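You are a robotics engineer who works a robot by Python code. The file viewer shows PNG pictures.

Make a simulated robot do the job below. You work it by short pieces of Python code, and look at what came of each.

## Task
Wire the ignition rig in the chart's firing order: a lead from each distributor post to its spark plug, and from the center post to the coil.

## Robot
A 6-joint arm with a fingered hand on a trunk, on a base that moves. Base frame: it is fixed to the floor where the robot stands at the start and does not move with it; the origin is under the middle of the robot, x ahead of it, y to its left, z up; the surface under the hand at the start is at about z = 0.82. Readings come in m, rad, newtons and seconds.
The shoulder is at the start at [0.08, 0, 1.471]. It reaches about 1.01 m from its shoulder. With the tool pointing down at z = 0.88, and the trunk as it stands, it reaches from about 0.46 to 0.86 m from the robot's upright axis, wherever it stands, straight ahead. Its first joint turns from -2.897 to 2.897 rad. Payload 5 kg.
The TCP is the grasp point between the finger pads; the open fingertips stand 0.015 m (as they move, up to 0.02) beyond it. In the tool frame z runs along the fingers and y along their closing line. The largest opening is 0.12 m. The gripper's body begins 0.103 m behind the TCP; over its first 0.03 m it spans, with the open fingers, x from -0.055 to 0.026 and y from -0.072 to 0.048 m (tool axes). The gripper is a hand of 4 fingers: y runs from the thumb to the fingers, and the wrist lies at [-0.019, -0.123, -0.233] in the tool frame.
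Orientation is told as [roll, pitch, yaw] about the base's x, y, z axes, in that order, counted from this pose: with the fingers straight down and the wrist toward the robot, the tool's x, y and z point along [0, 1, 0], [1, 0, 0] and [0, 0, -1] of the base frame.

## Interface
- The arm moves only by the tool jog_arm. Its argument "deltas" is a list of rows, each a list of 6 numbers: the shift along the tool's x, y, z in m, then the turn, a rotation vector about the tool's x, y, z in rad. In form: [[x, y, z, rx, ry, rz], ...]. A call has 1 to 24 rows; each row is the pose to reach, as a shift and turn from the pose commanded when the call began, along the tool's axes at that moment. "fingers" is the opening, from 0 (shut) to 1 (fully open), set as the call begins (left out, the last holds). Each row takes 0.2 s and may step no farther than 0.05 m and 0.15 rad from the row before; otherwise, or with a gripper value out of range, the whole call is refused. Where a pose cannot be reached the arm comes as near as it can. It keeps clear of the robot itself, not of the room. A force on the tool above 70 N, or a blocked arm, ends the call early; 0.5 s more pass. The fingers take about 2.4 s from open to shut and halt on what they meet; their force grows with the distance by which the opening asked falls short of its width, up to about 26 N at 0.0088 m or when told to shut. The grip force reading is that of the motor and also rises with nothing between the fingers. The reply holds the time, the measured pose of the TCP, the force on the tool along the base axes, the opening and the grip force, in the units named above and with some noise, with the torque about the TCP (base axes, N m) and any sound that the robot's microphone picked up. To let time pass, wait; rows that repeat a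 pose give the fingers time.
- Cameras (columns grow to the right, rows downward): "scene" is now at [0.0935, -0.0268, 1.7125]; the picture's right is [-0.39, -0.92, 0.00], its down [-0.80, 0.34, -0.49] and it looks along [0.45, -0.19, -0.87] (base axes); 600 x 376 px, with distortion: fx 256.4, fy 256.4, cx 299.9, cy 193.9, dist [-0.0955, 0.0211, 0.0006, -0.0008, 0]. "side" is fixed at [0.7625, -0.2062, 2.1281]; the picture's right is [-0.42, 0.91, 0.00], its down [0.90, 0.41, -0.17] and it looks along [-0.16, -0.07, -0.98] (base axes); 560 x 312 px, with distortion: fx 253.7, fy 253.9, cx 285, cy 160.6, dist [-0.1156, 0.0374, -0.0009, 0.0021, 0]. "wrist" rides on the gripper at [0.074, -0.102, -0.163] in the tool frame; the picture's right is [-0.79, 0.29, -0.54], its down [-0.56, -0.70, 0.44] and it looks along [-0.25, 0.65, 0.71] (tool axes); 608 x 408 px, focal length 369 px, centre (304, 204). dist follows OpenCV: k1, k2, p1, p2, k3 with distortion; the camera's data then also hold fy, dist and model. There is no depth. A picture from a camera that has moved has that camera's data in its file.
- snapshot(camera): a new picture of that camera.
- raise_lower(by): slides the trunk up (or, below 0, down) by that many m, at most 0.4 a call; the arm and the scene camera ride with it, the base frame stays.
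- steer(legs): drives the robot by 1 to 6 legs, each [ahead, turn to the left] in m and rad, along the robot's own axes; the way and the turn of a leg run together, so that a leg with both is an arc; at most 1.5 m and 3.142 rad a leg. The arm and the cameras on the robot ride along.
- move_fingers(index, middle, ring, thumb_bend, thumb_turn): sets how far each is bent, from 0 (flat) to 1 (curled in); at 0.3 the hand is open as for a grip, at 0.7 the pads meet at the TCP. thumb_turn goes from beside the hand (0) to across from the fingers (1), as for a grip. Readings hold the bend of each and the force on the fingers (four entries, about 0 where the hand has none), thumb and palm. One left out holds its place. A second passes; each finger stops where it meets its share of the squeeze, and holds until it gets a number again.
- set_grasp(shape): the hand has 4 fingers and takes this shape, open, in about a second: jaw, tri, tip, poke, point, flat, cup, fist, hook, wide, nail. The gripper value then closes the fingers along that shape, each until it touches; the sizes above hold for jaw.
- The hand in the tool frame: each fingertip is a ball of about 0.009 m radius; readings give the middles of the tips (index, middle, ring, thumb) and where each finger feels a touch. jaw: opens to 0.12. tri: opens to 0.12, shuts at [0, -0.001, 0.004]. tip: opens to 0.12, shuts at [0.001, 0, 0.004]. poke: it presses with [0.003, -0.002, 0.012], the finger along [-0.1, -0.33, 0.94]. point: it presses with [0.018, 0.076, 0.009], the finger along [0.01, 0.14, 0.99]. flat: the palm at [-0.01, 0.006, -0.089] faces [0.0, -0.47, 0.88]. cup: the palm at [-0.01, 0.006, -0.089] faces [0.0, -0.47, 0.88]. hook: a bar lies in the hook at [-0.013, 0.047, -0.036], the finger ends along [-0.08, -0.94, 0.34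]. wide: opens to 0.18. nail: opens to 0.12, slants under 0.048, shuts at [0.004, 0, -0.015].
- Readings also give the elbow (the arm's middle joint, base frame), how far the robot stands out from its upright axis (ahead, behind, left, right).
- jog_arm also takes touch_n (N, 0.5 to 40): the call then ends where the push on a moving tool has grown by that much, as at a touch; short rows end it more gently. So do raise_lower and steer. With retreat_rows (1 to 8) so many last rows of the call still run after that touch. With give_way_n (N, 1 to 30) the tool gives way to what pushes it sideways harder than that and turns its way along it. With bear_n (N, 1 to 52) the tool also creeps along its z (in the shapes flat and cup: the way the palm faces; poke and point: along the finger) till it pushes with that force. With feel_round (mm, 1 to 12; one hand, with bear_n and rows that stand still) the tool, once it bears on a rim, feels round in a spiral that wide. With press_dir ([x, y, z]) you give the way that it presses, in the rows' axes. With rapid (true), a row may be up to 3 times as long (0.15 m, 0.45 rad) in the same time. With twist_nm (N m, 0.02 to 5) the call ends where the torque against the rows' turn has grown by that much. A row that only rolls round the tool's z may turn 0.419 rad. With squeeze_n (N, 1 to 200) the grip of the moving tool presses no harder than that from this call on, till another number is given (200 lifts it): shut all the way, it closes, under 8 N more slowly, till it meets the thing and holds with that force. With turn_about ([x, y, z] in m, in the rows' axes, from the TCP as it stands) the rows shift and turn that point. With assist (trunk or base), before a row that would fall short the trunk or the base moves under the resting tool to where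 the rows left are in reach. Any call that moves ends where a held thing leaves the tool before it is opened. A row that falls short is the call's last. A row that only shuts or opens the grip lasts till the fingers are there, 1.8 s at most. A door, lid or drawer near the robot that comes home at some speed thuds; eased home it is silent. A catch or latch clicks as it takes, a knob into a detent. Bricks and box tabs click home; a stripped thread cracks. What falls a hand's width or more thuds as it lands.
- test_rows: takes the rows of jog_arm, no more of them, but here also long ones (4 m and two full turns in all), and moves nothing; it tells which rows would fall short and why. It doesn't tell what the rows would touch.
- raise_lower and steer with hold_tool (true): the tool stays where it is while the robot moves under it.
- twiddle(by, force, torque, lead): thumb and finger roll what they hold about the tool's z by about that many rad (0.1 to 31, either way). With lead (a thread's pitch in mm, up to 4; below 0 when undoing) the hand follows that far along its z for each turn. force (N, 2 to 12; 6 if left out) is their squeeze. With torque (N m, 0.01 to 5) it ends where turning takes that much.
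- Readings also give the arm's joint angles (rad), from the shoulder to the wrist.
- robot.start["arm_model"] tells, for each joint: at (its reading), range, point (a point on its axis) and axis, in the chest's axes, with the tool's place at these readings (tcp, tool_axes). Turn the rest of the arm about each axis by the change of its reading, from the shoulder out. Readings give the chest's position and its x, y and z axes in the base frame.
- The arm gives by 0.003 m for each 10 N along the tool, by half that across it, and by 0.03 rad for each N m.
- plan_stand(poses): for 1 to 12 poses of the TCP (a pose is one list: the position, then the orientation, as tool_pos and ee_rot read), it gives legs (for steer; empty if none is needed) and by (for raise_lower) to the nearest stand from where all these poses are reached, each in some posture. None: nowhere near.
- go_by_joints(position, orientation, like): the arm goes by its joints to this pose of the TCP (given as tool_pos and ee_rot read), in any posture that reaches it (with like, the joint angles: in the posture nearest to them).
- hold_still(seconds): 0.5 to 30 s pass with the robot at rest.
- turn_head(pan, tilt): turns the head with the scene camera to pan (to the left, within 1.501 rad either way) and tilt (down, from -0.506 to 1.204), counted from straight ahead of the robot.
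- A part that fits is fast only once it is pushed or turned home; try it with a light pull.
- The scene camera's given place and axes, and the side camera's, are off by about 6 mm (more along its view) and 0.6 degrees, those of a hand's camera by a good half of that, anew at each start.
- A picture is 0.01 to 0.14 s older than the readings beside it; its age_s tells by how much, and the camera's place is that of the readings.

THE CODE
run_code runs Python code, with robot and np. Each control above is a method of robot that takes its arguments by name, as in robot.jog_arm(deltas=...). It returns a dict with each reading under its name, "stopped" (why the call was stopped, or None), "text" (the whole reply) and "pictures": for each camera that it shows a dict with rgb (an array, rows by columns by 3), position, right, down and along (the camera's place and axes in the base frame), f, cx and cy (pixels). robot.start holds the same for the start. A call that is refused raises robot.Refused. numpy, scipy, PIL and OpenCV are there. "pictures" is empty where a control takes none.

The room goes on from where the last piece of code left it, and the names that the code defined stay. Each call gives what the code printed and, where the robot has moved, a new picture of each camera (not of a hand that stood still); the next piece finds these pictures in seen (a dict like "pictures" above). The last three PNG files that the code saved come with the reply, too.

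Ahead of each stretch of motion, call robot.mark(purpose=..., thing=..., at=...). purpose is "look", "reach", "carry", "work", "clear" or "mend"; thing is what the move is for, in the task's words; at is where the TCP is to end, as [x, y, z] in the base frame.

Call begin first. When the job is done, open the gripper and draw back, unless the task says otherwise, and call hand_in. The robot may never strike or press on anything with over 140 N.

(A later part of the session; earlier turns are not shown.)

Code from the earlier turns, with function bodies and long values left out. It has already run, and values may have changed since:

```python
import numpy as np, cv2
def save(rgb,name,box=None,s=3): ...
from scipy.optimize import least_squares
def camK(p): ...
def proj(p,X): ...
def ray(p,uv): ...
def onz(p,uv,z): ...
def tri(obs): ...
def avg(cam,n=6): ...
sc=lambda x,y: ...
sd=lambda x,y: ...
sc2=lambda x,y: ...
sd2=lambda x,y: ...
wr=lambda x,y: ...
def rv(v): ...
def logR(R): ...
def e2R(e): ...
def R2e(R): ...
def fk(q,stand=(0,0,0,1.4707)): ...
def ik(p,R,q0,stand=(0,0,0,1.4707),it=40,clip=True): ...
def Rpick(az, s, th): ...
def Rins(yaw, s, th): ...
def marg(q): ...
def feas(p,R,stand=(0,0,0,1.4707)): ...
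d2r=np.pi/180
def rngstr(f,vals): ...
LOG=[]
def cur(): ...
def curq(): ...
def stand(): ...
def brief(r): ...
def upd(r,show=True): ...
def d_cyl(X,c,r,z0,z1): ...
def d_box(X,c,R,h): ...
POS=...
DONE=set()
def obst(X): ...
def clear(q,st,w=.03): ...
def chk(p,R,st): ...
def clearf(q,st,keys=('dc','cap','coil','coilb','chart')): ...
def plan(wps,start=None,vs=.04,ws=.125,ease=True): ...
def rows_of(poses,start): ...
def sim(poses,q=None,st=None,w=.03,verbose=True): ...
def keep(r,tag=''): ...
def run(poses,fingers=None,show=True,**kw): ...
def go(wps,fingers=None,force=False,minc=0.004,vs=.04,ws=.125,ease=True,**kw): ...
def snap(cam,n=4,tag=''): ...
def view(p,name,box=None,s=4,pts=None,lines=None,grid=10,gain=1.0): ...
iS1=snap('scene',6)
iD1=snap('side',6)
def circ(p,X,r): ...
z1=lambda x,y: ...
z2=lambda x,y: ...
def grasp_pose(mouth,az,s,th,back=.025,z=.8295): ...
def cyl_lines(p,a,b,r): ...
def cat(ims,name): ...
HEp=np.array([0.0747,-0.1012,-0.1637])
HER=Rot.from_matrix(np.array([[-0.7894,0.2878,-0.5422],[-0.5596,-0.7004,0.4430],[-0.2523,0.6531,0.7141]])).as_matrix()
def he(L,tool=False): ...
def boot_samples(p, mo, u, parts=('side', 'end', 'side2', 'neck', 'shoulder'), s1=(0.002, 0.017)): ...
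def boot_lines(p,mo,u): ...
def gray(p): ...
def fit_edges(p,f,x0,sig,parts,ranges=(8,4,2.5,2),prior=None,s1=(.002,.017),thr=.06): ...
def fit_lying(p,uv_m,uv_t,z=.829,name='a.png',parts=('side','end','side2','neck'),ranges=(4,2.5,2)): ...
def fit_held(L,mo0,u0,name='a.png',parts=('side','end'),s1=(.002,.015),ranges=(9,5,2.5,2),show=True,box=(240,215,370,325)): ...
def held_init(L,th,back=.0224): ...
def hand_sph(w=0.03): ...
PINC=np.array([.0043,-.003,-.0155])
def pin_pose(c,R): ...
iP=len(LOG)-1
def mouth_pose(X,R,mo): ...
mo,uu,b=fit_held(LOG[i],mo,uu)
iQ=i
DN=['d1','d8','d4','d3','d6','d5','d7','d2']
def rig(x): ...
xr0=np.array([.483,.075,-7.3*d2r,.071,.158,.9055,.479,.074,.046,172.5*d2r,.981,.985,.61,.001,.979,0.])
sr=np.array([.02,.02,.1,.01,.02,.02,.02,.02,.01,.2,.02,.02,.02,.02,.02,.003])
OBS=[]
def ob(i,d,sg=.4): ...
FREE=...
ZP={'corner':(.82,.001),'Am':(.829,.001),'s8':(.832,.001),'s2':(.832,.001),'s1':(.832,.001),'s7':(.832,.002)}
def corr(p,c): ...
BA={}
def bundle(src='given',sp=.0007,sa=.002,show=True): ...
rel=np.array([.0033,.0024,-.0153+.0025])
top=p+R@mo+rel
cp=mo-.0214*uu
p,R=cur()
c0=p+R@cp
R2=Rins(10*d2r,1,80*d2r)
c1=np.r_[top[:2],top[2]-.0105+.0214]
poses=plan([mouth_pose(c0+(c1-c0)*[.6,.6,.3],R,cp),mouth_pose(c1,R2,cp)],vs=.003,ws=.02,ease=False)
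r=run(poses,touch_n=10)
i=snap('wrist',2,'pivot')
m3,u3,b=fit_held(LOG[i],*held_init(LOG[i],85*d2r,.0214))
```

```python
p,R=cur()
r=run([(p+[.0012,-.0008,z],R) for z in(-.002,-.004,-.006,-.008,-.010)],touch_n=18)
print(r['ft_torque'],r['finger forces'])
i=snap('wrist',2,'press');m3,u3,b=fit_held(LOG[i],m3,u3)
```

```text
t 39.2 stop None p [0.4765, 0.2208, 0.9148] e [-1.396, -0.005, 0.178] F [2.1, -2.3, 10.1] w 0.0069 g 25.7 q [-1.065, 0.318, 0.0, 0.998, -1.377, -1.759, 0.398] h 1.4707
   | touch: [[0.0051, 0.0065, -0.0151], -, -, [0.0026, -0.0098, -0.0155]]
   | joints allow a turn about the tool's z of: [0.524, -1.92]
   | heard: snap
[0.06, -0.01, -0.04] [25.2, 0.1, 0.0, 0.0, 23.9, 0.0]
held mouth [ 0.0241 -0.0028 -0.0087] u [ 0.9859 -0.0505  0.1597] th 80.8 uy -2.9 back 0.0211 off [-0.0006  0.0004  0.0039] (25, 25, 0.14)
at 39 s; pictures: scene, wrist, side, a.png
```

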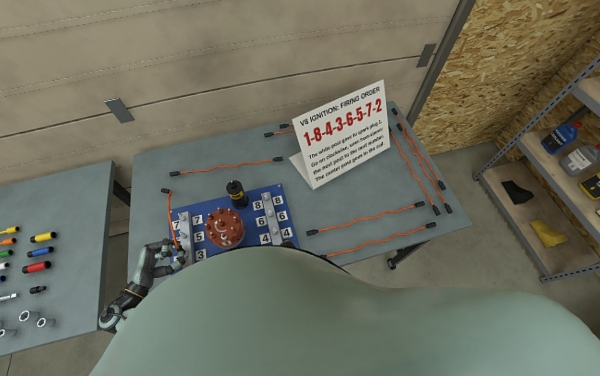

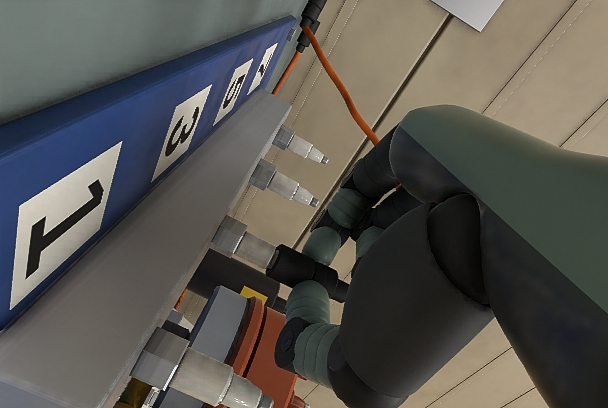

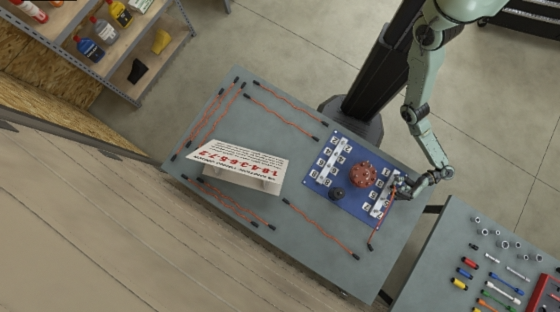

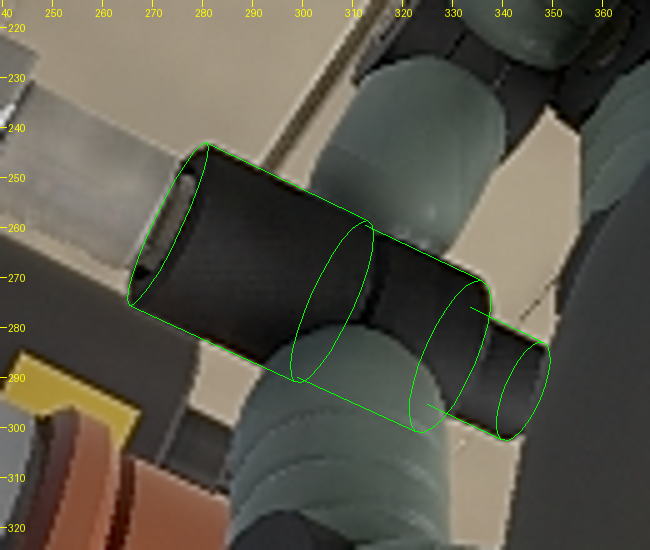

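```python
p,R=cur();print('seated mouth',p+R@m3,'model',BA['he']['P']['p3'])
for k,v in BA['he']['P'].items():
    if k[0] in 'pd' or k=='coil': POS[k]=list(v+[0,0,.0025])
DONE.add('p3')
PIN=np.array([.0037,-.0015,-.0157])
def gp(mouth,az,s,th,back=.026,z=.8288):
    R=Rpick(az,s,th);c=np.array([mouth[0]-back*np.cos(az),mouth[1]-back*np.sin(az),z]);return c-R@PIN,R
xb=fit_lying(he(LOG[2]),(107,96),(131,119),name=None)
for h in (1.45,1.42,1.39,1.36):
    st=(0,0,0,h)
    for th in (65,72):
        g=gp(xb,xb[2],1,th*d2r);q=feas(*g,st)
        print(h,th,None if q is None else (q.round(2),clearf(q,st)))
    for yaw in (90,105,120): print('   coil',yaw,chk(*pin_pose(np.array(POS['coil'])+[0,0,.009],Rins(yaw*d2r,1,68*d2r)),st))
```

```text
seated mouth [0.4716 0.2329 0.8926] model [0.4679 0.2354 0.9051]
mouth [0.8567 0.2403] az 76.6 (39, 39, 0.16)
1.45 65 None
1.45 72 None
   coil 90 (array([ 0.34, -0.05,  1.89,  1.09, -1.16, -2.45]), np.float64(0.55), (0.014, 'd5', 'palm2'))
   coil 105 (array([ 0.41,  0.07,  1.75,  1.22, -1.45, -2.6 ]), np.float64(0.4), (0.019, 'd6', 'iPIP'))
   coil 120 (array([ 0.44,  0.22,  1.56,  1.29, -1.7 , -2.72]), np.float64(0.28), (0.021, 'd5', 'iPIP'))
1.42 65 None
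1.42 72 None
   coil 90 (array([ 0.34, -0.04,  1.96,  1.06, -1.2 , -2.36]), np.float64(0.6), (0.014, 'd5', 'palm2'))
   coil 105 (array([ 0.41,  0.09,  1.82,  1.21, -1.48, -2.52]), np.float64(0.49), (0.019, 'd6', 'iPIP'))
   coil 120 (array([ 0.44,  0.23,  1.64,  1.3 , -1.73, -2.64]), np.float64(0.28), (0.021, 'd5', 'iPIP'))
1.39 65 (array([-0.21,  0.8 ,  0.52,  0.09, -0.57,  0.54]), {'posts': 0.031, 'coil': 0.073, 'chart': 0.327})
1.39 72 (array([-0.24,  0.85,  0.47, -0.1 , -0.61,  0.64]), {'posts': 0.046, 'coil': 0.096, 'chart': 0.345})
   coil 90 (array([ 0.34, -0.02,  2.03,  1.03, -1.24, -2.28]), np.float64(0.53), (0.014, 'd5', 'palm2'))
   coil 105 (array([ 0.41,  0.11,  1.89,  1.21, -1.51, -2.44]), np.float64(0.5), (0.019, 'd6', 'iPIP'))
   coil 120 (array([ 0.44,  0.24,  1.71,  1.31, -1.75, -2.56]), np.float64(0.26), (0.021, 'd5', 'iPIP'))
1.36 65 (array([-0.21,  0.75,  0.72,  0.07, -0.71,  0.56]), {'posts': 0.005, 'coil': 0.066, 'chart': 0.327})
1.36 72 (array([-0.24,  0.79,  0.68, -0.08, -0.76,  0.62]), {'posts': 0.019, 'coil': 0.086, 'chart': 0.344})
   coil 90 (array([ 0.34,  0.01,  2.09,  1.01, -1.29, -2.2 ]), np.float64(0.47), (0.014, 'd5', 'palm2'))
   coil 105 (array([ 0.41,  0.13,  1.95,  1.2 , -1.54, -2.35]), np.float64(0.47), (0.019, 'd6', 'iPIP'))
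   coil 120 (array([ 0.44,  0.27,  1.77,  1.33, -1.77, -2.48]), np.float64(0.24), (0.021, 'd5', 'iPIP'))
at 39 s; pictures: none, as the robot has not moved
```

```python
def slerp(Ra,Rb,t): return rv(t*logR(Rb@Ra.T))@Ra
p,R=cur();TH=70*d2r
pg,Rg=gp(xb,xb[2],1,TH)
robot.mark(purpose='clear',thing='lead on spark plug 3',at=(p-.04*R[:,2]+[0,0,.03]).tolist())
back=-R[:,2]*[1,1,0]
poses=[(p+[0,0,.001],R),(p+[0,0,.002],R),(p+.006*back+[0,0,.004],R)]
poses+=plan([(p+.04*back+[0,0,.025],R),(p+.06*back+[0.01,0,.08],R)],start=poses[-1],vs=.028,ease=False);sim(poses)
r=run(poses,fingers=.23)
i=snap('wrist',2,'afterP3');view(LOG[i]['p'],'a.png',None,2,grid=20,gain=1.2)
```

```text
rows 7 bad [] margin 0.16 jump 0.08 clear (0.01, 'p1', 'tIP', 0) qend [-1.12  0.41  1.1  -1.41 -1.84  0.21]
t 41.1 stop None p [0.4739, 0.279, 0.9937] e [-1.395, 0.0, 0.179] F [0.6, -0.1, -0.3] w 0.0282 g 0.0 q [-1.119, 0.407, 0.0, 1.101, -1.407, -1.845, 0.213] h 1.4715
   | joints allow a turn about the tool's z of: [0.524, -1.047]
at 41 s; pictures: scene, wrist, side, a.png
```

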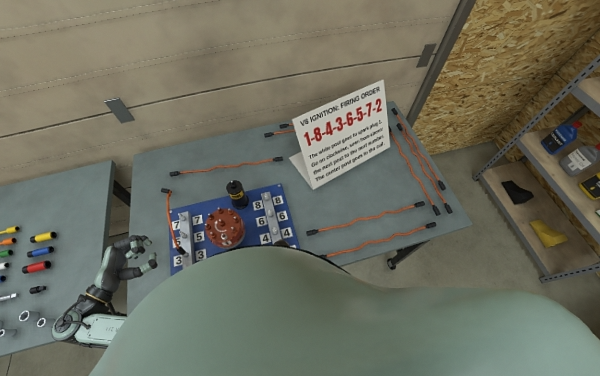

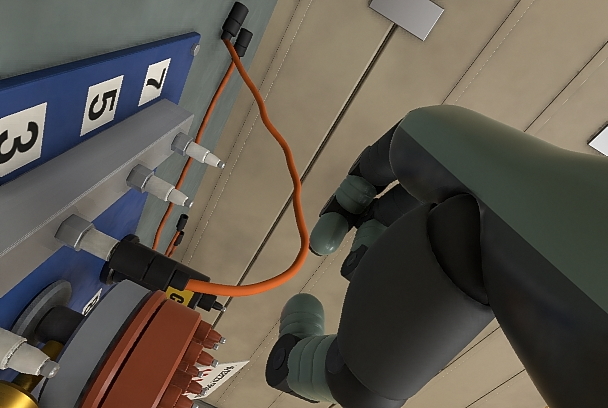

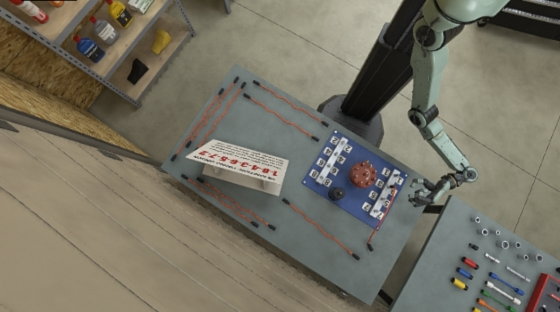

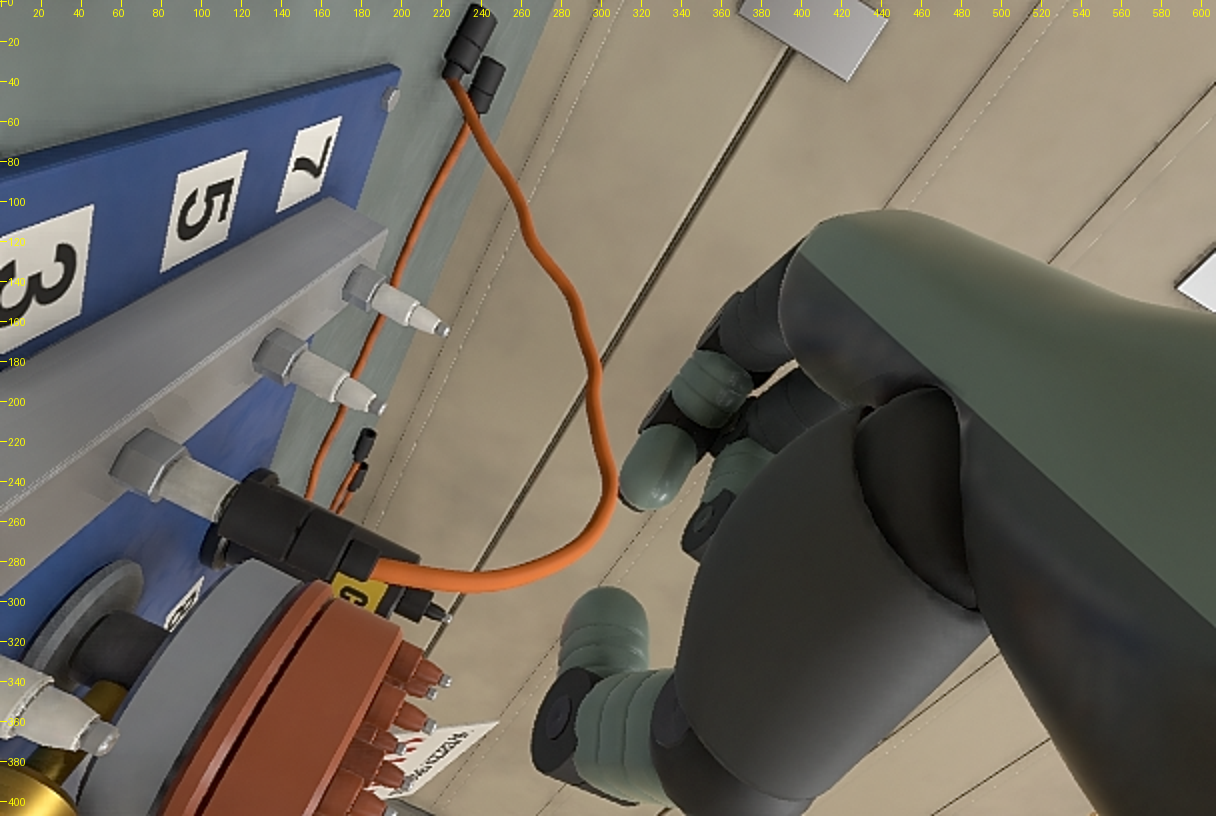

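```python
iR=i
p,R=cur()
robot.mark(purpose='reach',thing='lead (boot for the coil)',at=pg.tolist())
r=go([((.50,.30,1.08),slerp(R,Rg,.15)),((.70,.27,1.09),slerp(R,Rg,.7)),(pg+[0,0,.145],Rg)],fingers=.27)
r=upd(robot.raise_lower(by=-.085))
i=snap('wrist',2,'aboveB');pw=he(LOG[i]);u=np.array([np.cos(xb[2]),np.sin(xb[2]),0]);m=np.r_[xb[:2],.829]
view(pw,'a.png',None,2,grid=20,lines=boot_lines(pw,m,u))
```

```text
rows 17 bad [] margin 0.13 jump 0.17 clear (0.099, 'p3', 'tIP', 0) qend [-0.23  0.75  0.84 -0.04 -0.87  0.6 ]
t 44.9 stop None p [0.8543, 0.2162, 0.9541] e [0.343, 0.008, -0.234] F [0.0, -0.6, 0.4] w 0.032 g 0.0 q [-0.234, 0.768, 0.0, 0.81, -0.038, -0.864, 0.599] h 1.4715
   | joints allow a turn about the tool's z of: [0.524, -0.698]
t 46.5 stop None p [0.8536, 0.2174, 0.8698] e [0.341, 0.003, -0.234] F [0.1, 0.6, 0.7] w 0.032 g 0.1 q [-0.236, 0.766, 0.0, 0.813, -0.044, -0.864, 0.602] h 1.3862
at 46 s; pictures: scene, wrist, side, a.png
```

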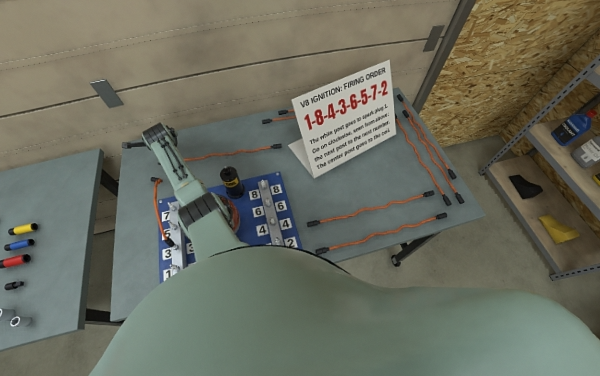

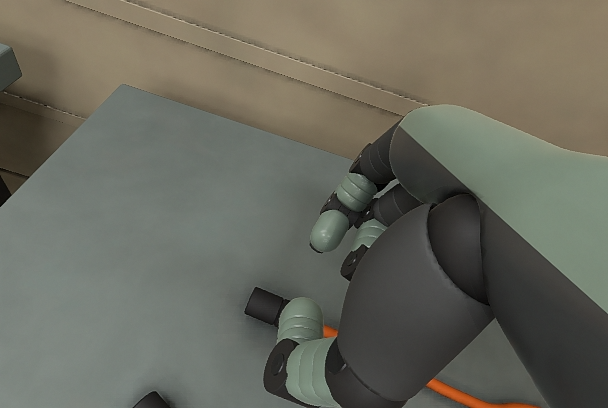

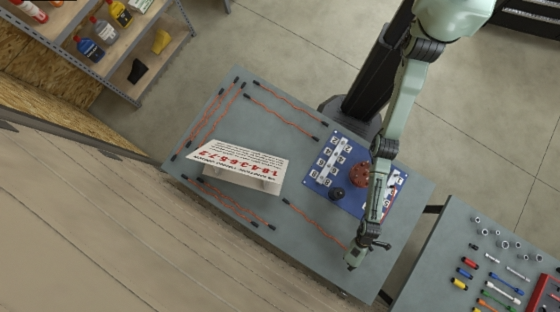

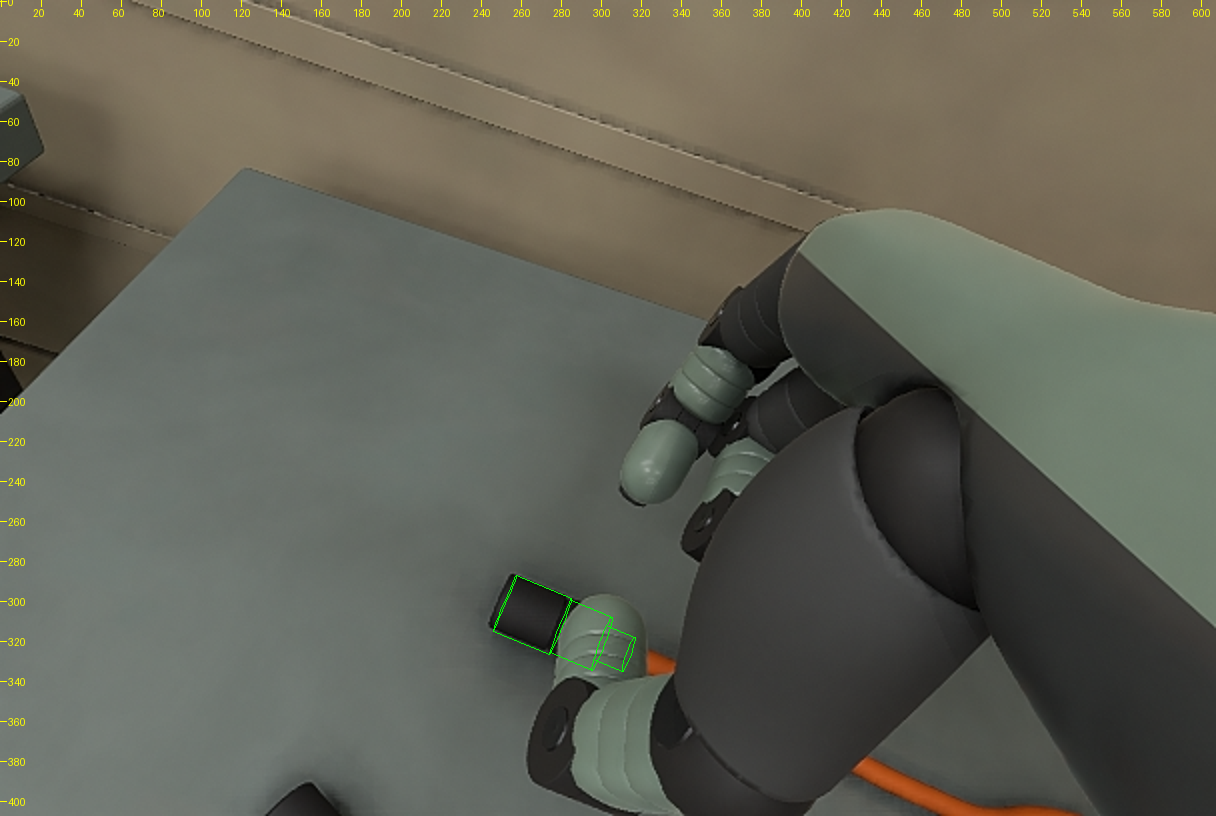

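```python
def fit_lying0(p,x0,z=.829,name='a.png',parts=('side','end'),ranges=(6,3,2),s1=(.002,.015)):
    f=lambda x:(np.array([x[0],x[1],z]),np.array([np.cos(x[2]),np.sin(x[2]),0]))
    x,info=fit_edges(p,f,x0,[.005,.005,.1],parts,ranges,s1=s1)
    c=proj(p,f(x)[0]-.02*f(x)[1])[0]
    view(p,name,(c[0]-55,c[1]-45,c[0]+55,c[1]+45),5,lines=boot_lines(p,*f(x)),gain=1.4)
    print('mouth',x[:2],'az',round(x[2]/d2r,1),info);return x
def pick(pg,Rg,s,th,back=.026):
    p,R=cur()
    if p[2]-pg[2]>.014: go([(pg+[0,0,.007],Rg)],vs=.02,force=True,show=False)
    r=go([(pg+[0,0,-.005],Rg)],vs=.004,ease=False,touch_n=3,force=True,show=False)
    p,R=cur();print(r['stopped'],'tips',(p+np.array(r['fingertips'])@R.T)[[0,3]].ravel())
    r=upd(robot.jog_arm(deltas=[[0]*6],fingers=0,squeeze_n=200,bear_n=3,press_dir=(R.T@[0,0,-1]).tolist()))
    p,R=cur();print('tips',(p+np.array(r['fingertips'])@R.T)[[0,3]].ravel())
    i=snap('wrist',2,'picked')
    kw={} if s>0 else dict(parts=('side2','neck'))
    return fit_held(LOG[i],*held_init(LOG[i],s*th,back),**kw)[:2]
xb=fit_lying0(pw,xb,name='b.png')
pg,Rg=gp(xb,xb[2],1,TH)
mo,uu=pick(pg,Rg,1,TH)
```

```text
mouth [0.8576 0.2422] az 76.1 (25, 25, 0.19)
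rows 4 bad [] margin 0.53 jump 0.08 clear (0.015, 'table', 'tIP', 3) qend [-0.24  0.81  0.57 -0.06 -0.66  0.63]
rows 3 bad [] margin 0.44 jump 0.04 clear (0.003, 'table', 'tIP', 2) qend [-0.24  0.84  0.48 -0.06 -0.6   0.63]
stopped in row 3: the force on the tool changed by as much as was asked; the commanded pose now lies on the row's line, as far along as the tool got tips [0.8771 0.2116 0.8304 0.8272 0.2227 0.8318]
t 51.1 stop None p [0.854, 0.219, 0.8133] e [0.35, 0.002, -0.242] F [-0.6, 0.2, 2.6] w 0.0106 g 25.8 q [-0.237, 0.833, 0.0, 0.506, -0.059, -0.62, 0.634] h 1.3862
   | touch: [[0.0102, 0.0058, -0.0161], -, -, [0.0036, -0.011, -0.0169]]
   | joints allow a turn about the tool's z of: [0.175, -0.349]
tips [0.866  0.2207 0.8325 0.8369 0.2204 0.8311]
held mouth [ 0.0295 -0.0082 -0.0091] u [ 0.947  -0.2436  0.2092] th 77.5 uy -14.1 back 0.0241 off [-0.0005  0.0005  0.0029] (24, 25, 0.27)
at 51 s; pictures: scene, wrist, side, b.png, a.png
```

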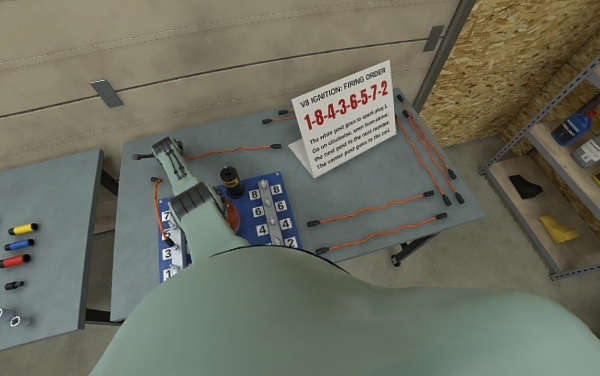

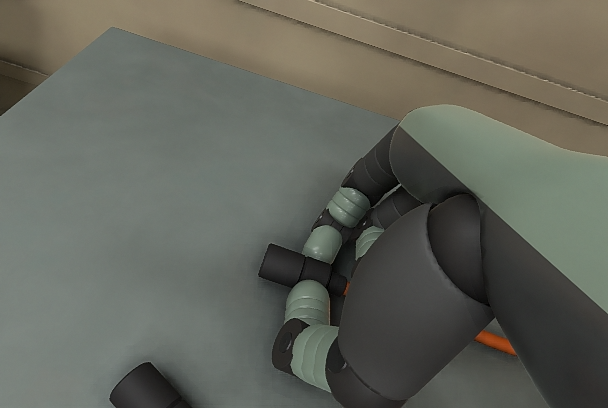

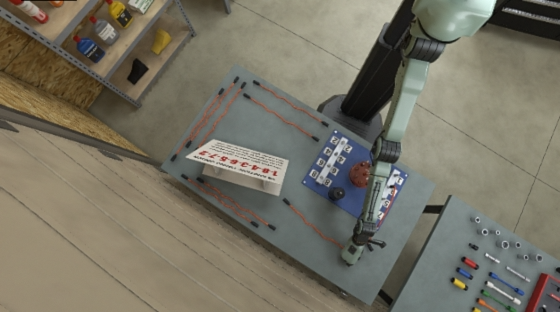

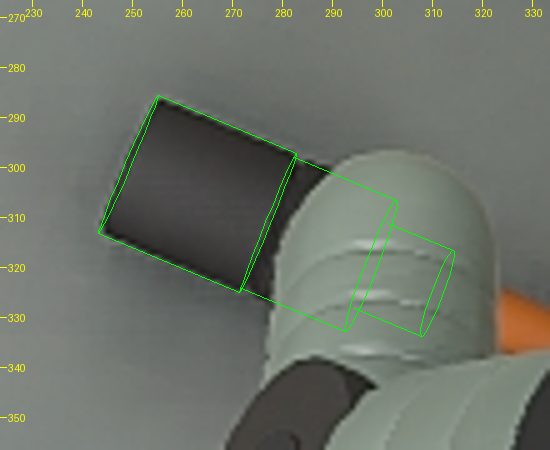

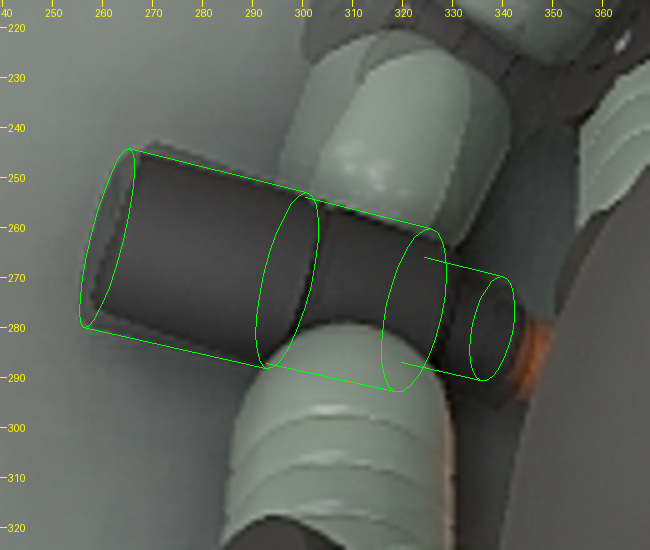

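```python
i=snap('wrist',1,'picked');a=view(LOG[i]['p'],None,(240,215,370,325),5,gain=1.4)
p,R=cur()
robot.mark(purpose='carry',thing='lead (boot onto the coil)',at=(np.array(POS['coil'])+[0,0,.009]).tolist())
r=run([(p+[-z*.15,0,z],R) for z in(.006,.016,.032,.055,.08,.10)])
print(r['fingertips'],r['finger forces'])
i=snap('wrist',1,'lift');mo,uu,b=fit_held(LOG[i],*held_init(LOG[i],TH,.025),None);cat([a,b],'a.png')
```

```text
t 53.0 stop None p [0.8366, 0.2202, 0.9108] e [0.351, -0.003, -0.244] F [0.6, -0.1, -0.5] w 0.0101 g 11.4 q [-0.246, 0.696, 0.0, 1.056, -0.049, -1.031, 0.618] h 1.3862
   | touch: [[0.0053, 0.0058, -0.0155], -, -, [0.0048, -0.0096, -0.0167]]
   | joints allow a turn about the tool's z of: [0.873, -1.222]
[[0.0045, 0.0124, -0.0149], [-0.0116, -0.0031, -0.0695], [-0.0329, -0.0046, -0.0777], [0.0045, -0.017, -0.0164]] [19.9, 0.0, 0.0, 0.0, 20.0, 0.0]
held mouth [ 0.0288 -0.0016 -0.0054] u [0.9523 0.0186 0.3044] th 72.3 uy 1.1 back 0.0263 off [-0.0007  0.0002  0.0022] (25, 25, 0.07)
at 53 s; pictures: scene, wrist, side, a.png
```

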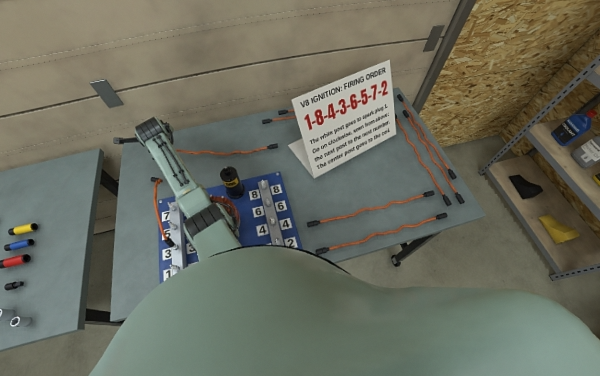

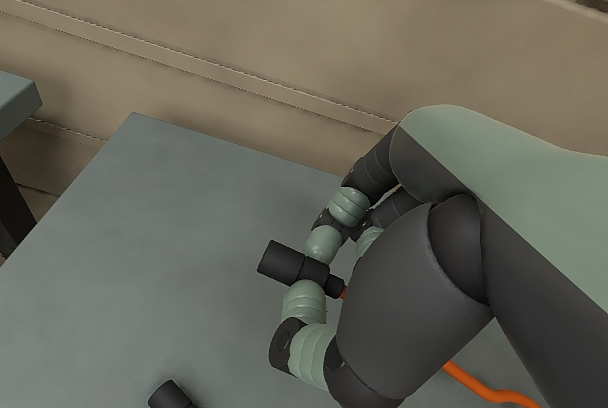

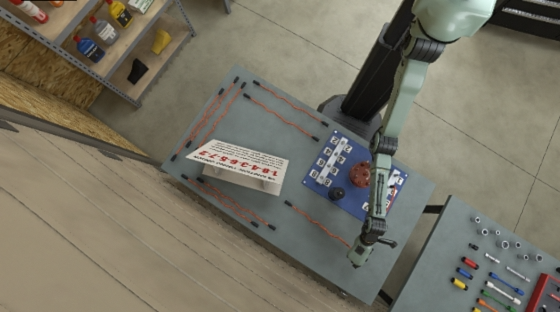

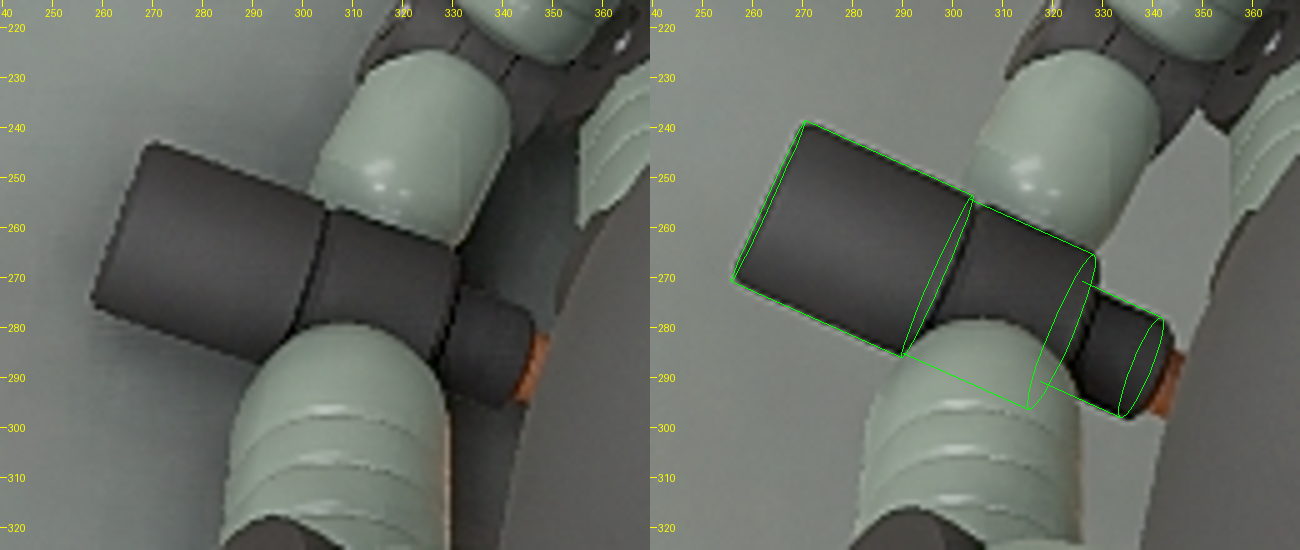

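```python
print({k:proj(he(LOG[iR]),v)[0].round(1) for k,v in BA['he']['P'].items()})
def R_for(u,yaw):
    u=np.array(u)/np.linalg.norm(u);y=np.array([0,1.,0]);y=y-u*(y@u);y/=np.linalg.norm(y)
    Y=np.array([np.cos(yaw),np.sin(yaw),0]);D=np.array([0,0,-1.])
    return np.c_[D,Y,np.cross(D,Y)]@np.c_[u,y,np.cross(u,y)].T
p,R=cur();R1=R_for(uu,105*d2r);tg=np.array(POS['coil'])
Rm=R_for(uu,40*d2r);Rm=slerp(rv([0,0,50*d2r])@R,Rm,.5)
r=go([pin_pose((.79,.17,1.06),slerp(R,Rm,.7)),pin_pose((.69,.08,1.10),slerp(Rm,R1,.45)),mouth_pose(tg+[0,0,.045],slerp(Rm,R1,.93),mo),mouth_pose(tg+[0,0,.014],R1,mo)],fingers=0,squeeze_n=200)
print(r['fingertips'],r['finger forces'])
i=snap('wrist',2,'aboveCoil');mo,uu,b=fit_held(LOG[i],mo,uu);iC=i
pw=he(LOG[i]);view(pw,'b.png',None,2.3,grid=20,gain=1.2,pts={k:proj(pw,v)[0] for k,v in BA['he']['P'].items()})
```

```text
{'p1': array([ 42.2, 368.5]), 'p2': array([  4.9, 550.6]), 'p3': array([133.8, 261.9]), 'p4': array([ 63.1, 460.8]), 'p5': array([185.3, 201.9]), 'p6': array([105.2, 395.7]), 'p7': array([218.3, 163.5]), 'p8': array([137.1, 346.4]), 'd1': array([172.9, 445.9]), 'd8': array([192.6, 411.2]), 'd4': array([213.5, 366. ]), 'd3': array([221.2, 342.7]), 'd6': array([214.4, 349. ]), 'd5': array([198.7, 376.8]), 'd7': array([180.9, 414.1]), 'd2': array([169.2, 444.2]), 'dc': array([203.7, 395.1]), 'coil': array([221.2, 309.6]), 's7': array([193.4,  46.4]), 's8': array([105.2, 313.9]), 's2': array([-137.8,  614.2]), 's1': array([-448.7,  265.8]), 'corner': array([315.3, -95.7]), 'Am': array([222.1,  16.9])}
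rows 22 bad [] margin 0.41 jump 0.19 clear (0.037, 'd6', 'iPIP', 21) qend [ 0.43  0.11  1.96  1.24 -1.51 -2.43]
t 58.7 stop None p [0.6224, 0.006, 1.02] e [-1.261, 0.015, 1.83] F [0.6, 0.3, -0.4] w 0.0091 g 11.5 q [0.428, 0.11, 0.0, 1.953, 1.243, -1.508, -2.433] h 1.3862
   | touch: [[0.0057, 0.0053, -0.0145], -, -, [0.0041, -0.011, -0.0156]]
   | joints allow a turn about the tool's z of: [1.92, -1.047]
[[0.0045, 0.0124, -0.0149], [-0.0114, -0.0022, -0.0705], [-0.0335, -0.0037, -0.0794], [0.0044, -0.0179, -0.0156]] [13.3, 0.0, 0.1, 0.0, 13.0, 0.1]
held mouth [ 0.0288  0.0003 -0.0039] u [0.9402 0.1117 0.3218] th 71.1 uy 6.4 back 0.0269 off [-0.0009  0.      0.0027] (25, 25, 0.11)
at 59 s; pictures: scene, wrist, side, a.png, b.png
```

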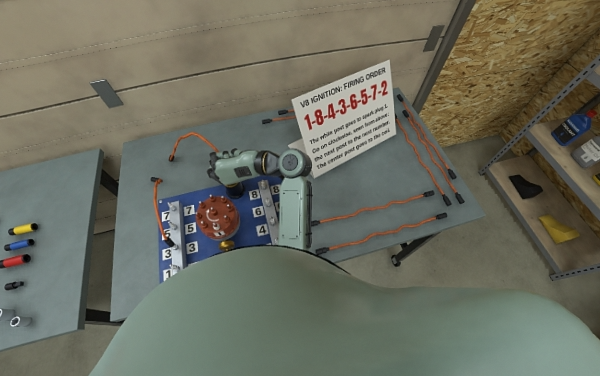

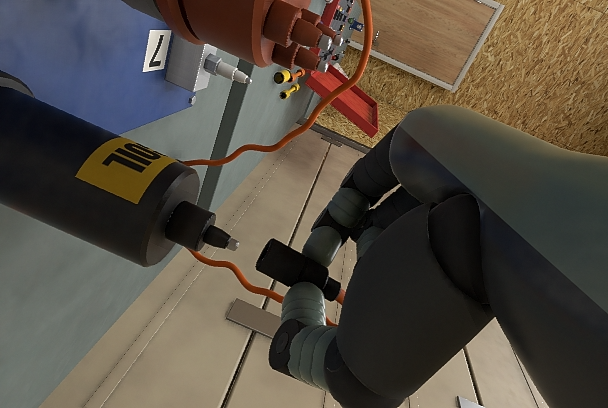

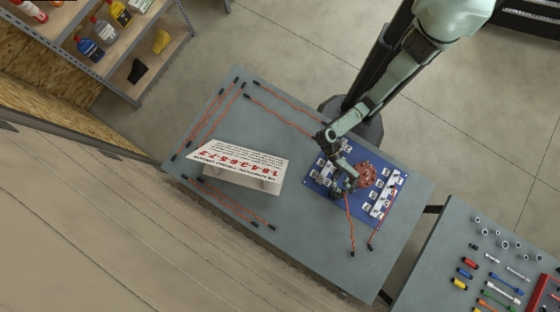

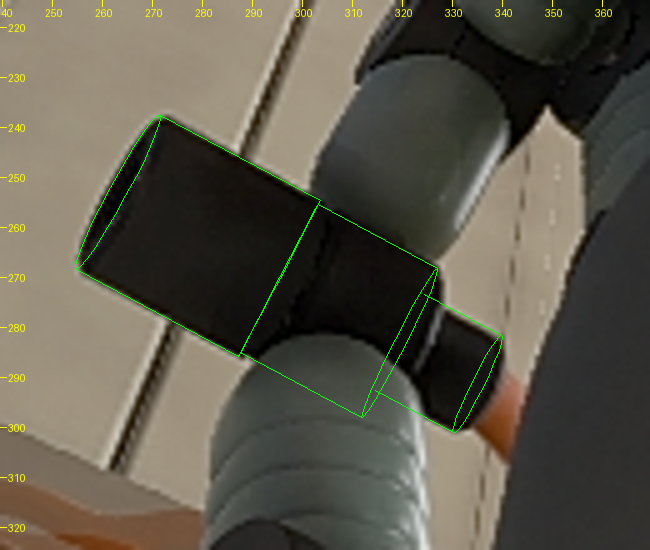

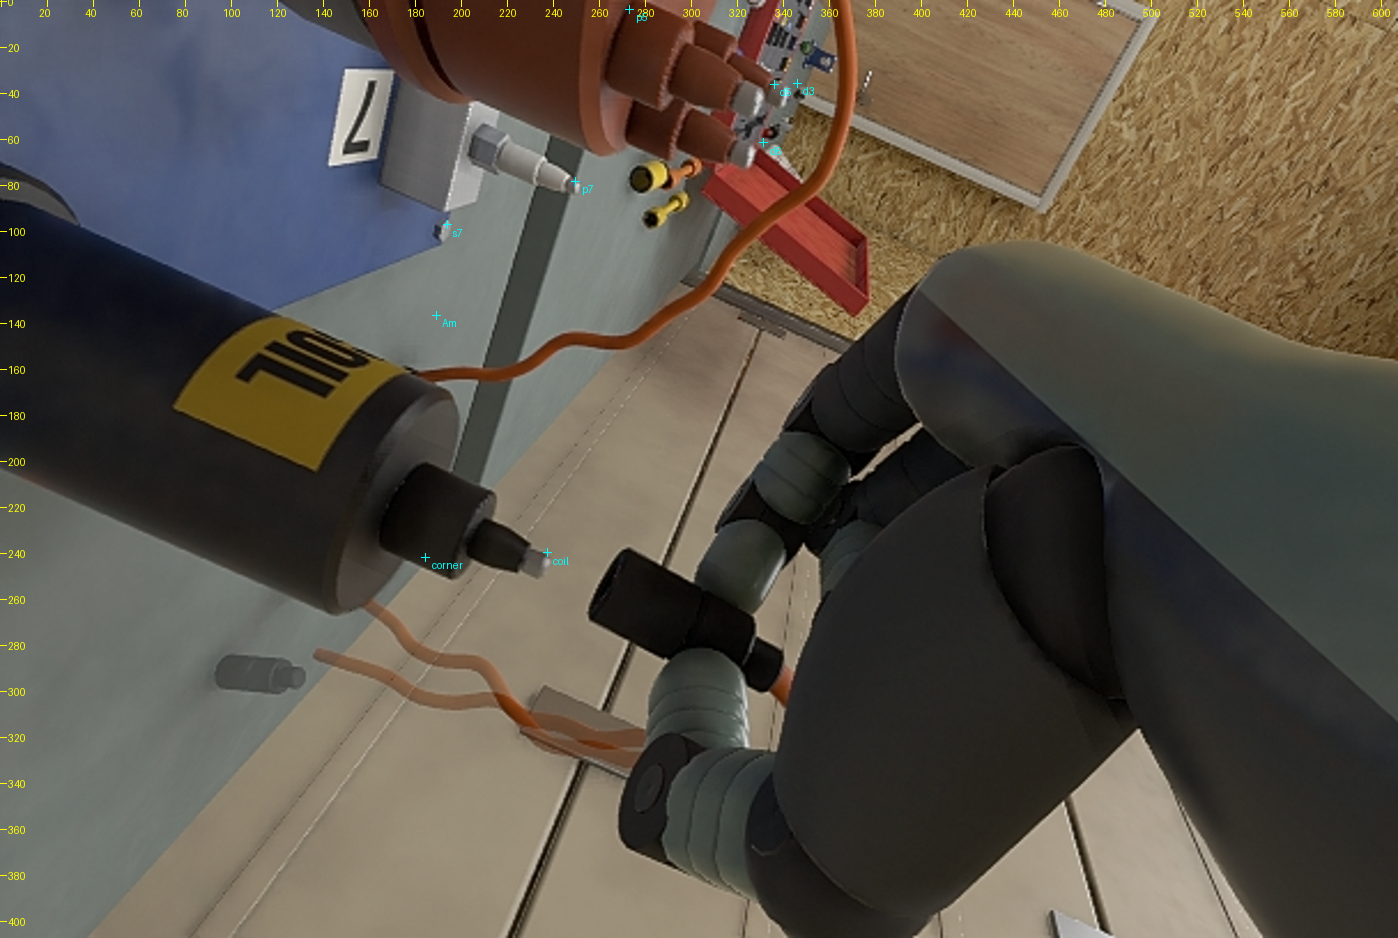

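```python
i=snap('wrist',2,'aboveCoil');iC=i;mo,uu,b=fit_held(LOG[i],mo,uu,None)
a=view(LOG[iC]['p'],None,(235,15,355,100),6,grid=5,gain=1.2);b=view(LOG[iC]['p'],None,(195,215,265,275),8,grid=5,gain=1.2);cat([a,b],'a.png')
a=view(LOG[iR]['p'],None,(175,295,240,408),7,grid=5,gain=1.2);b=view(LOG[iR]['p'],None,(175,150,235,215),7,grid=5);c=view(LOG[iR]['p'],None,(30,345,75,390),7,grid=5);cat([a,b,c],'b.png')
def fixedcam(L):
    x=BA['he']['x'];return corr(L['p'],x[16:22] if L['cam']=='scene' else x[22:28])
i1=snap('scene',3);i2=snap('side',3)
a=view(LOG[i1]['p'],None,(135,115,245,200),6);b=view(LOG[i2]['p'],None,(320,185,400,270),6);cat([a,b],'c.png')
```

```text
held mouth [ 0.0302  0.0003 -0.0059] u [0.9609 0.1141 0.2523] th 75.3 uy 6.6 back 0.0274 off [-0.0006 -0.0001  0.0024] (25, 25, 0.21)
at 63 s; pictures: a.png, b.png, c.png
```

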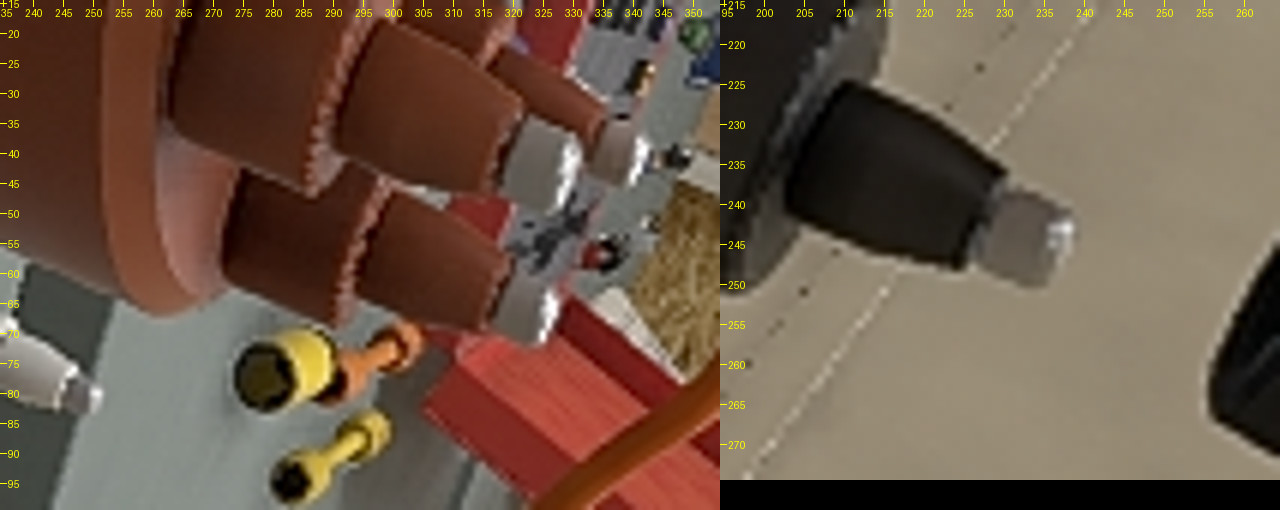

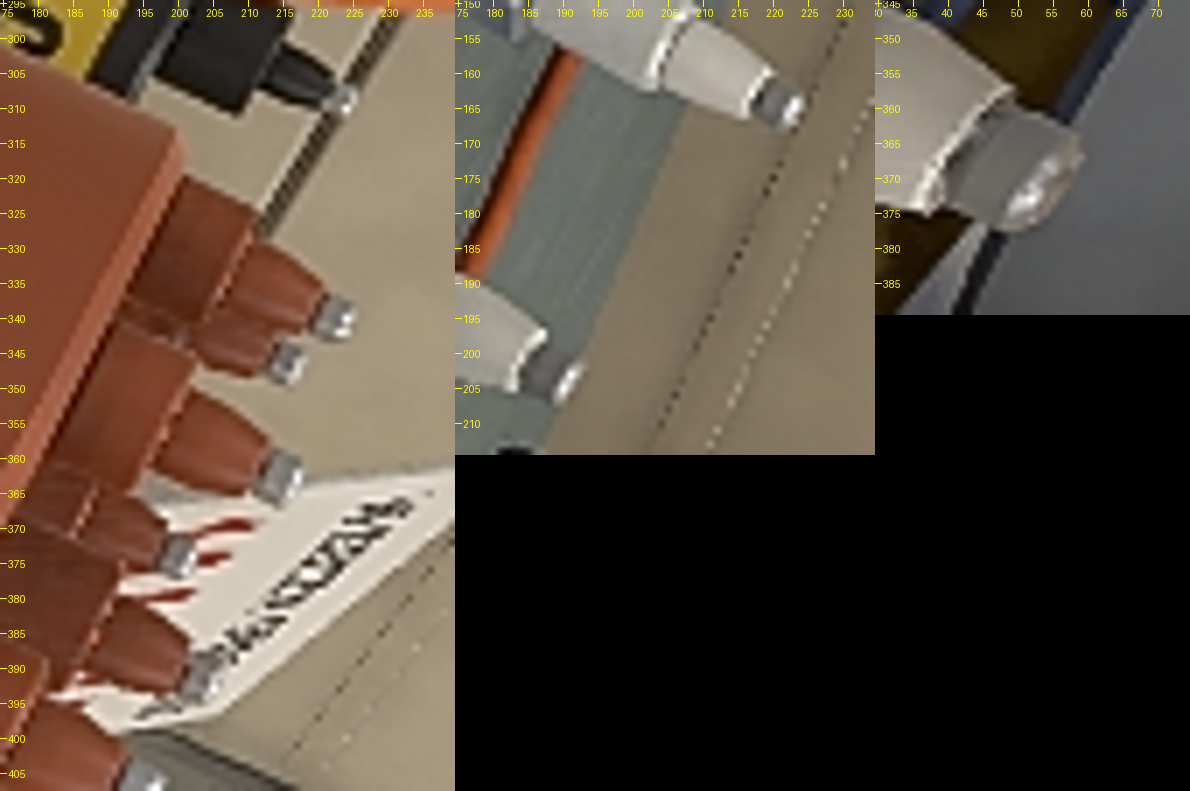

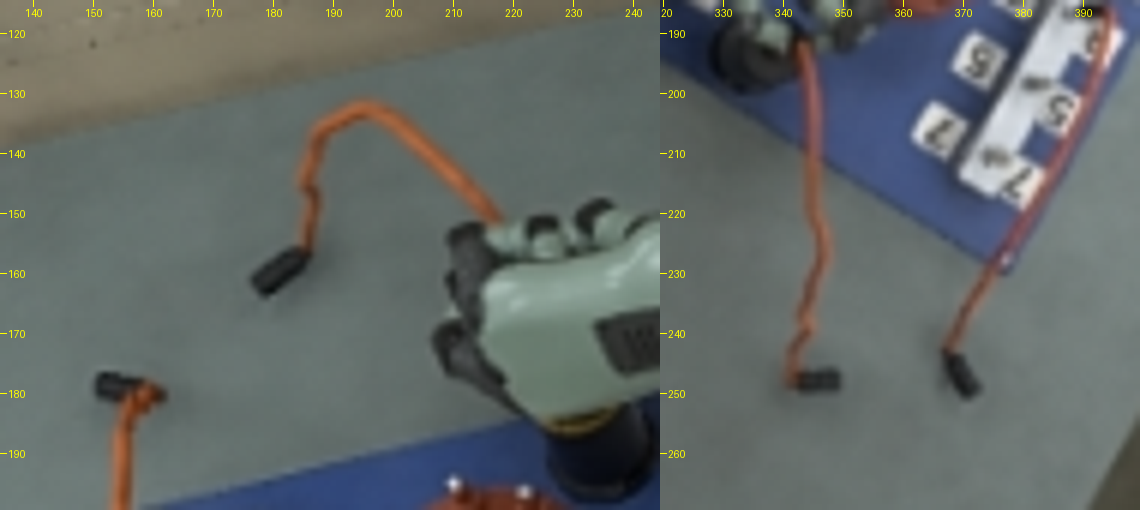

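```python
ob(iC,{'d5':(324.7,41),'d6':(321.8,66.2),'d3':(337.8,39.7),'p7':(247.6,80.3),'coil':(232,244.2)});ob(iC,{'s7':(192,100)},1)
ob(iR,{'coil':(222.8,308.7),'d3':(222.3,339.8),'d6':(215.2,346.4),'d4':(214.1,362.4),'d5':(200,373.8),'dc':(203.7,391.3),'p7':(220.6,164.3),'p5':(188.2,203.3),'p1':(48.8,368.6)});ob(iR,{'s7':(195.3,48.5)},1)
ob(iQ,{'d8':(279.8,402),'dc':(275.8,384),'d5':(262,363.7)},.6)
for src in ('given','he'): BA[src]=bundle(src,sp=.001,sa=.003)
for k,v in BA['he']['P'].items():
    if k[0] in 'pd' or k=='coil': POS[k]=list(v+[0,0,.0025])
print({k:np.round(v,4) for k,v in POS.items()})
for yaw in (45,55,65):
  for th in (62,68,75): print(yaw,th,chk(*pin_pose(np.array(POS['coil'])+[0,0,.010],Rins(yaw*d2r,1,th*d2r)),stand()))
```

```text
given cost 24.1 n 79 rig [ 0.4839  0.0744 -0.1365  0.07    0.1574  0.9055  0.4837  0.0747  0.0461  3.0027  0.9829  0.9894  0.6122  0.0017  0.9785  0.0028]
 scene [-0.0002 -0.0053  0.0006  0.0017 -0.005  -0.0057] side [-0.0013  0.0012  0.0009  0.0036 -0.0021  0.0008] wrist [ 0.0002 -0.0026  0.0004  0.0024  0.0014 -0.0027]
   2 [-0.0002 -0.     -0.0001  0.0016  0.0006 -0.0005]
   5 [ 0.0001 -0.0001 -0.0002 -0.0011 -0.0004 -0.0006]
   6 [-0.0001  0.0001 -0.0001  0.0004  0.0017  0.0019]
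   21 [ 0.0006 -0.0001 -0.0001 -0.0001 -0.0015 -0.0008]
   22 [-0.0011 -0.0004  0.      0.0005  0.     -0.0003]
   26 [ 0.0001  0.0002  0.0006 -0.0003  0.0007  0.0001]
   32 [ 0.0006 -0.0002 -0.0001 -0.0004 -0.0007 -0.0003]
 worst [(0.9, 3, 'p6'), (1.0, 4, 'p4'), (1.0, 22, 'd5'), (1.2, 4, 'p2'), (1.3, 3, 'p8')]
he cost 24.6 n 79 rig [ 0.4829  0.0743 -0.1365  0.0701  0.1573  0.9054  0.4822  0.075   0.0461  3.001   0.9827  0.9891  0.611   0.0015  0.9783  0.0022]
 scene [-0.0004 -0.0029  0.0001  0.0009 -0.0057 -0.0075] side [-0.0011  0.0007  0.0007  0.0026 -0.0024 -0.0004] wrist [ 0.0009 -0.0011 -0.      0.0026  0.0037 -0.0032]
   2 [-0.     -0.0001  0.0005  0.0017 -0.001  -0.0006]
   5 [-0.0002 -0.0003  0.0001 -0.0007  0.0004 -0.0004]
   6 [ 0.0004 -0.0001 -0.0004 -0.0017  0.0009  0.0015]
   21 [-0.0001  0.0005 -0.0003  0.0025  0.001  -0.0003]
   22 [-0.0002  0.0005  0.0002 -0.0003  0.0006 -0.0013]
   26 [-0.0005 -0.0009 -0.0004 -0.0002  0.0008  0.0006]
   32 [ 0.001   0.0001  0.0003 -0.0006 -0.002  -0.0003]
 worst [(1.0, 3, 'p6'), (1.0, 4, 'p4'), (1.0, 22, 'd5'), (1.2, 4, 'p2'), (1.3, 3, 'p8')]
{'p1': array([0.4002, 0.2444, 0.9079]), 'p3': array([0.4696, 0.2349, 0.9079]), 'p5': array([0.539 , 0.2253, 0.9079]), 'p7': array([0.6085, 0.2158, 0.9079]), 'p2': array([ 0.3596, -0.0675,  0.9079]), 'p4': array([ 0.429 , -0.077 ,  0.9079]), 'p6': array([ 0.4984, -0.0866,  0.9079]), 'p8': array([ 0.5678, -0.0961,  0.9079]), 'coil': array([0.611 , 0.0015, 0.9808]), 'dc': array([0.4822, 0.075 , 0.9916]), 'd1': array([0.4366, 0.0814, 0.9852]), 'd8': array([0.4545, 0.1118, 0.9852]), 'd4': array([0.4887, 0.1206, 0.9852]), 'd3': array([0.5191, 0.1027, 0.9852]), 'd6': array([0.5279, 0.0685, 0.9852]), 'd5': array([0.51  , 0.0381, 0.9852]), 'd7': array([0.4758, 0.0293, 0.9852]), 'd2': array([0.4454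, 0.0472, 0.9852])}
45 62 (array([-0.14, -0.08,  2.17, -0.25, -0.93, -1.03]), np.float64(0.39), (0.004, 'd2', 'cam'))
45 68 (array([-0.17, -0.11,  2.15, -0.36, -0.81, -1.  ]), np.float64(0.42), (-0.0, 'd2', 'cam'))
45 75 (array([-0.2 , -0.15,  2.1 , -0.52, -0.67, -0.92]), np.float64(0.46), (-0.016, 'cap', 'cam'))
55 62 (array([-0.02, -0.09,  2.19,  0.09, -0.91, -1.34]), np.float64(0.38), (0.02, 'd2', 'cam'))
55 68 (array([-0.04, -0.14,  2.17,  0.04, -0.77, -1.37]), np.float64(0.4), (0.015, 'cap', 'cam'))
55 75 (array([-0.07, -0.18,  2.13, -0.02, -0.59, -1.39]), np.float64(0.43), (0.006, 'cap', 'cam'))
65 62 (array([ 0.1 , -0.09,  2.18,  0.42, -0.98, -1.65]), np.float64(0.39), (0.026, 'd6', 'palm2'))
65 68 (array([ 0.09, -0.13,  2.16,  0.44, -0.83, -1.74]), np.float64(0.4), (0.016, 'd6', 'palm2'))
65 75 (array([ 0.07, -0.18,  2.13,  0.49, -0.66, -1.87]), np.float64(0.43), (0.005, 'd6', 'palm2'))
at 63 s; pictures: none, as the robot has not moved
```

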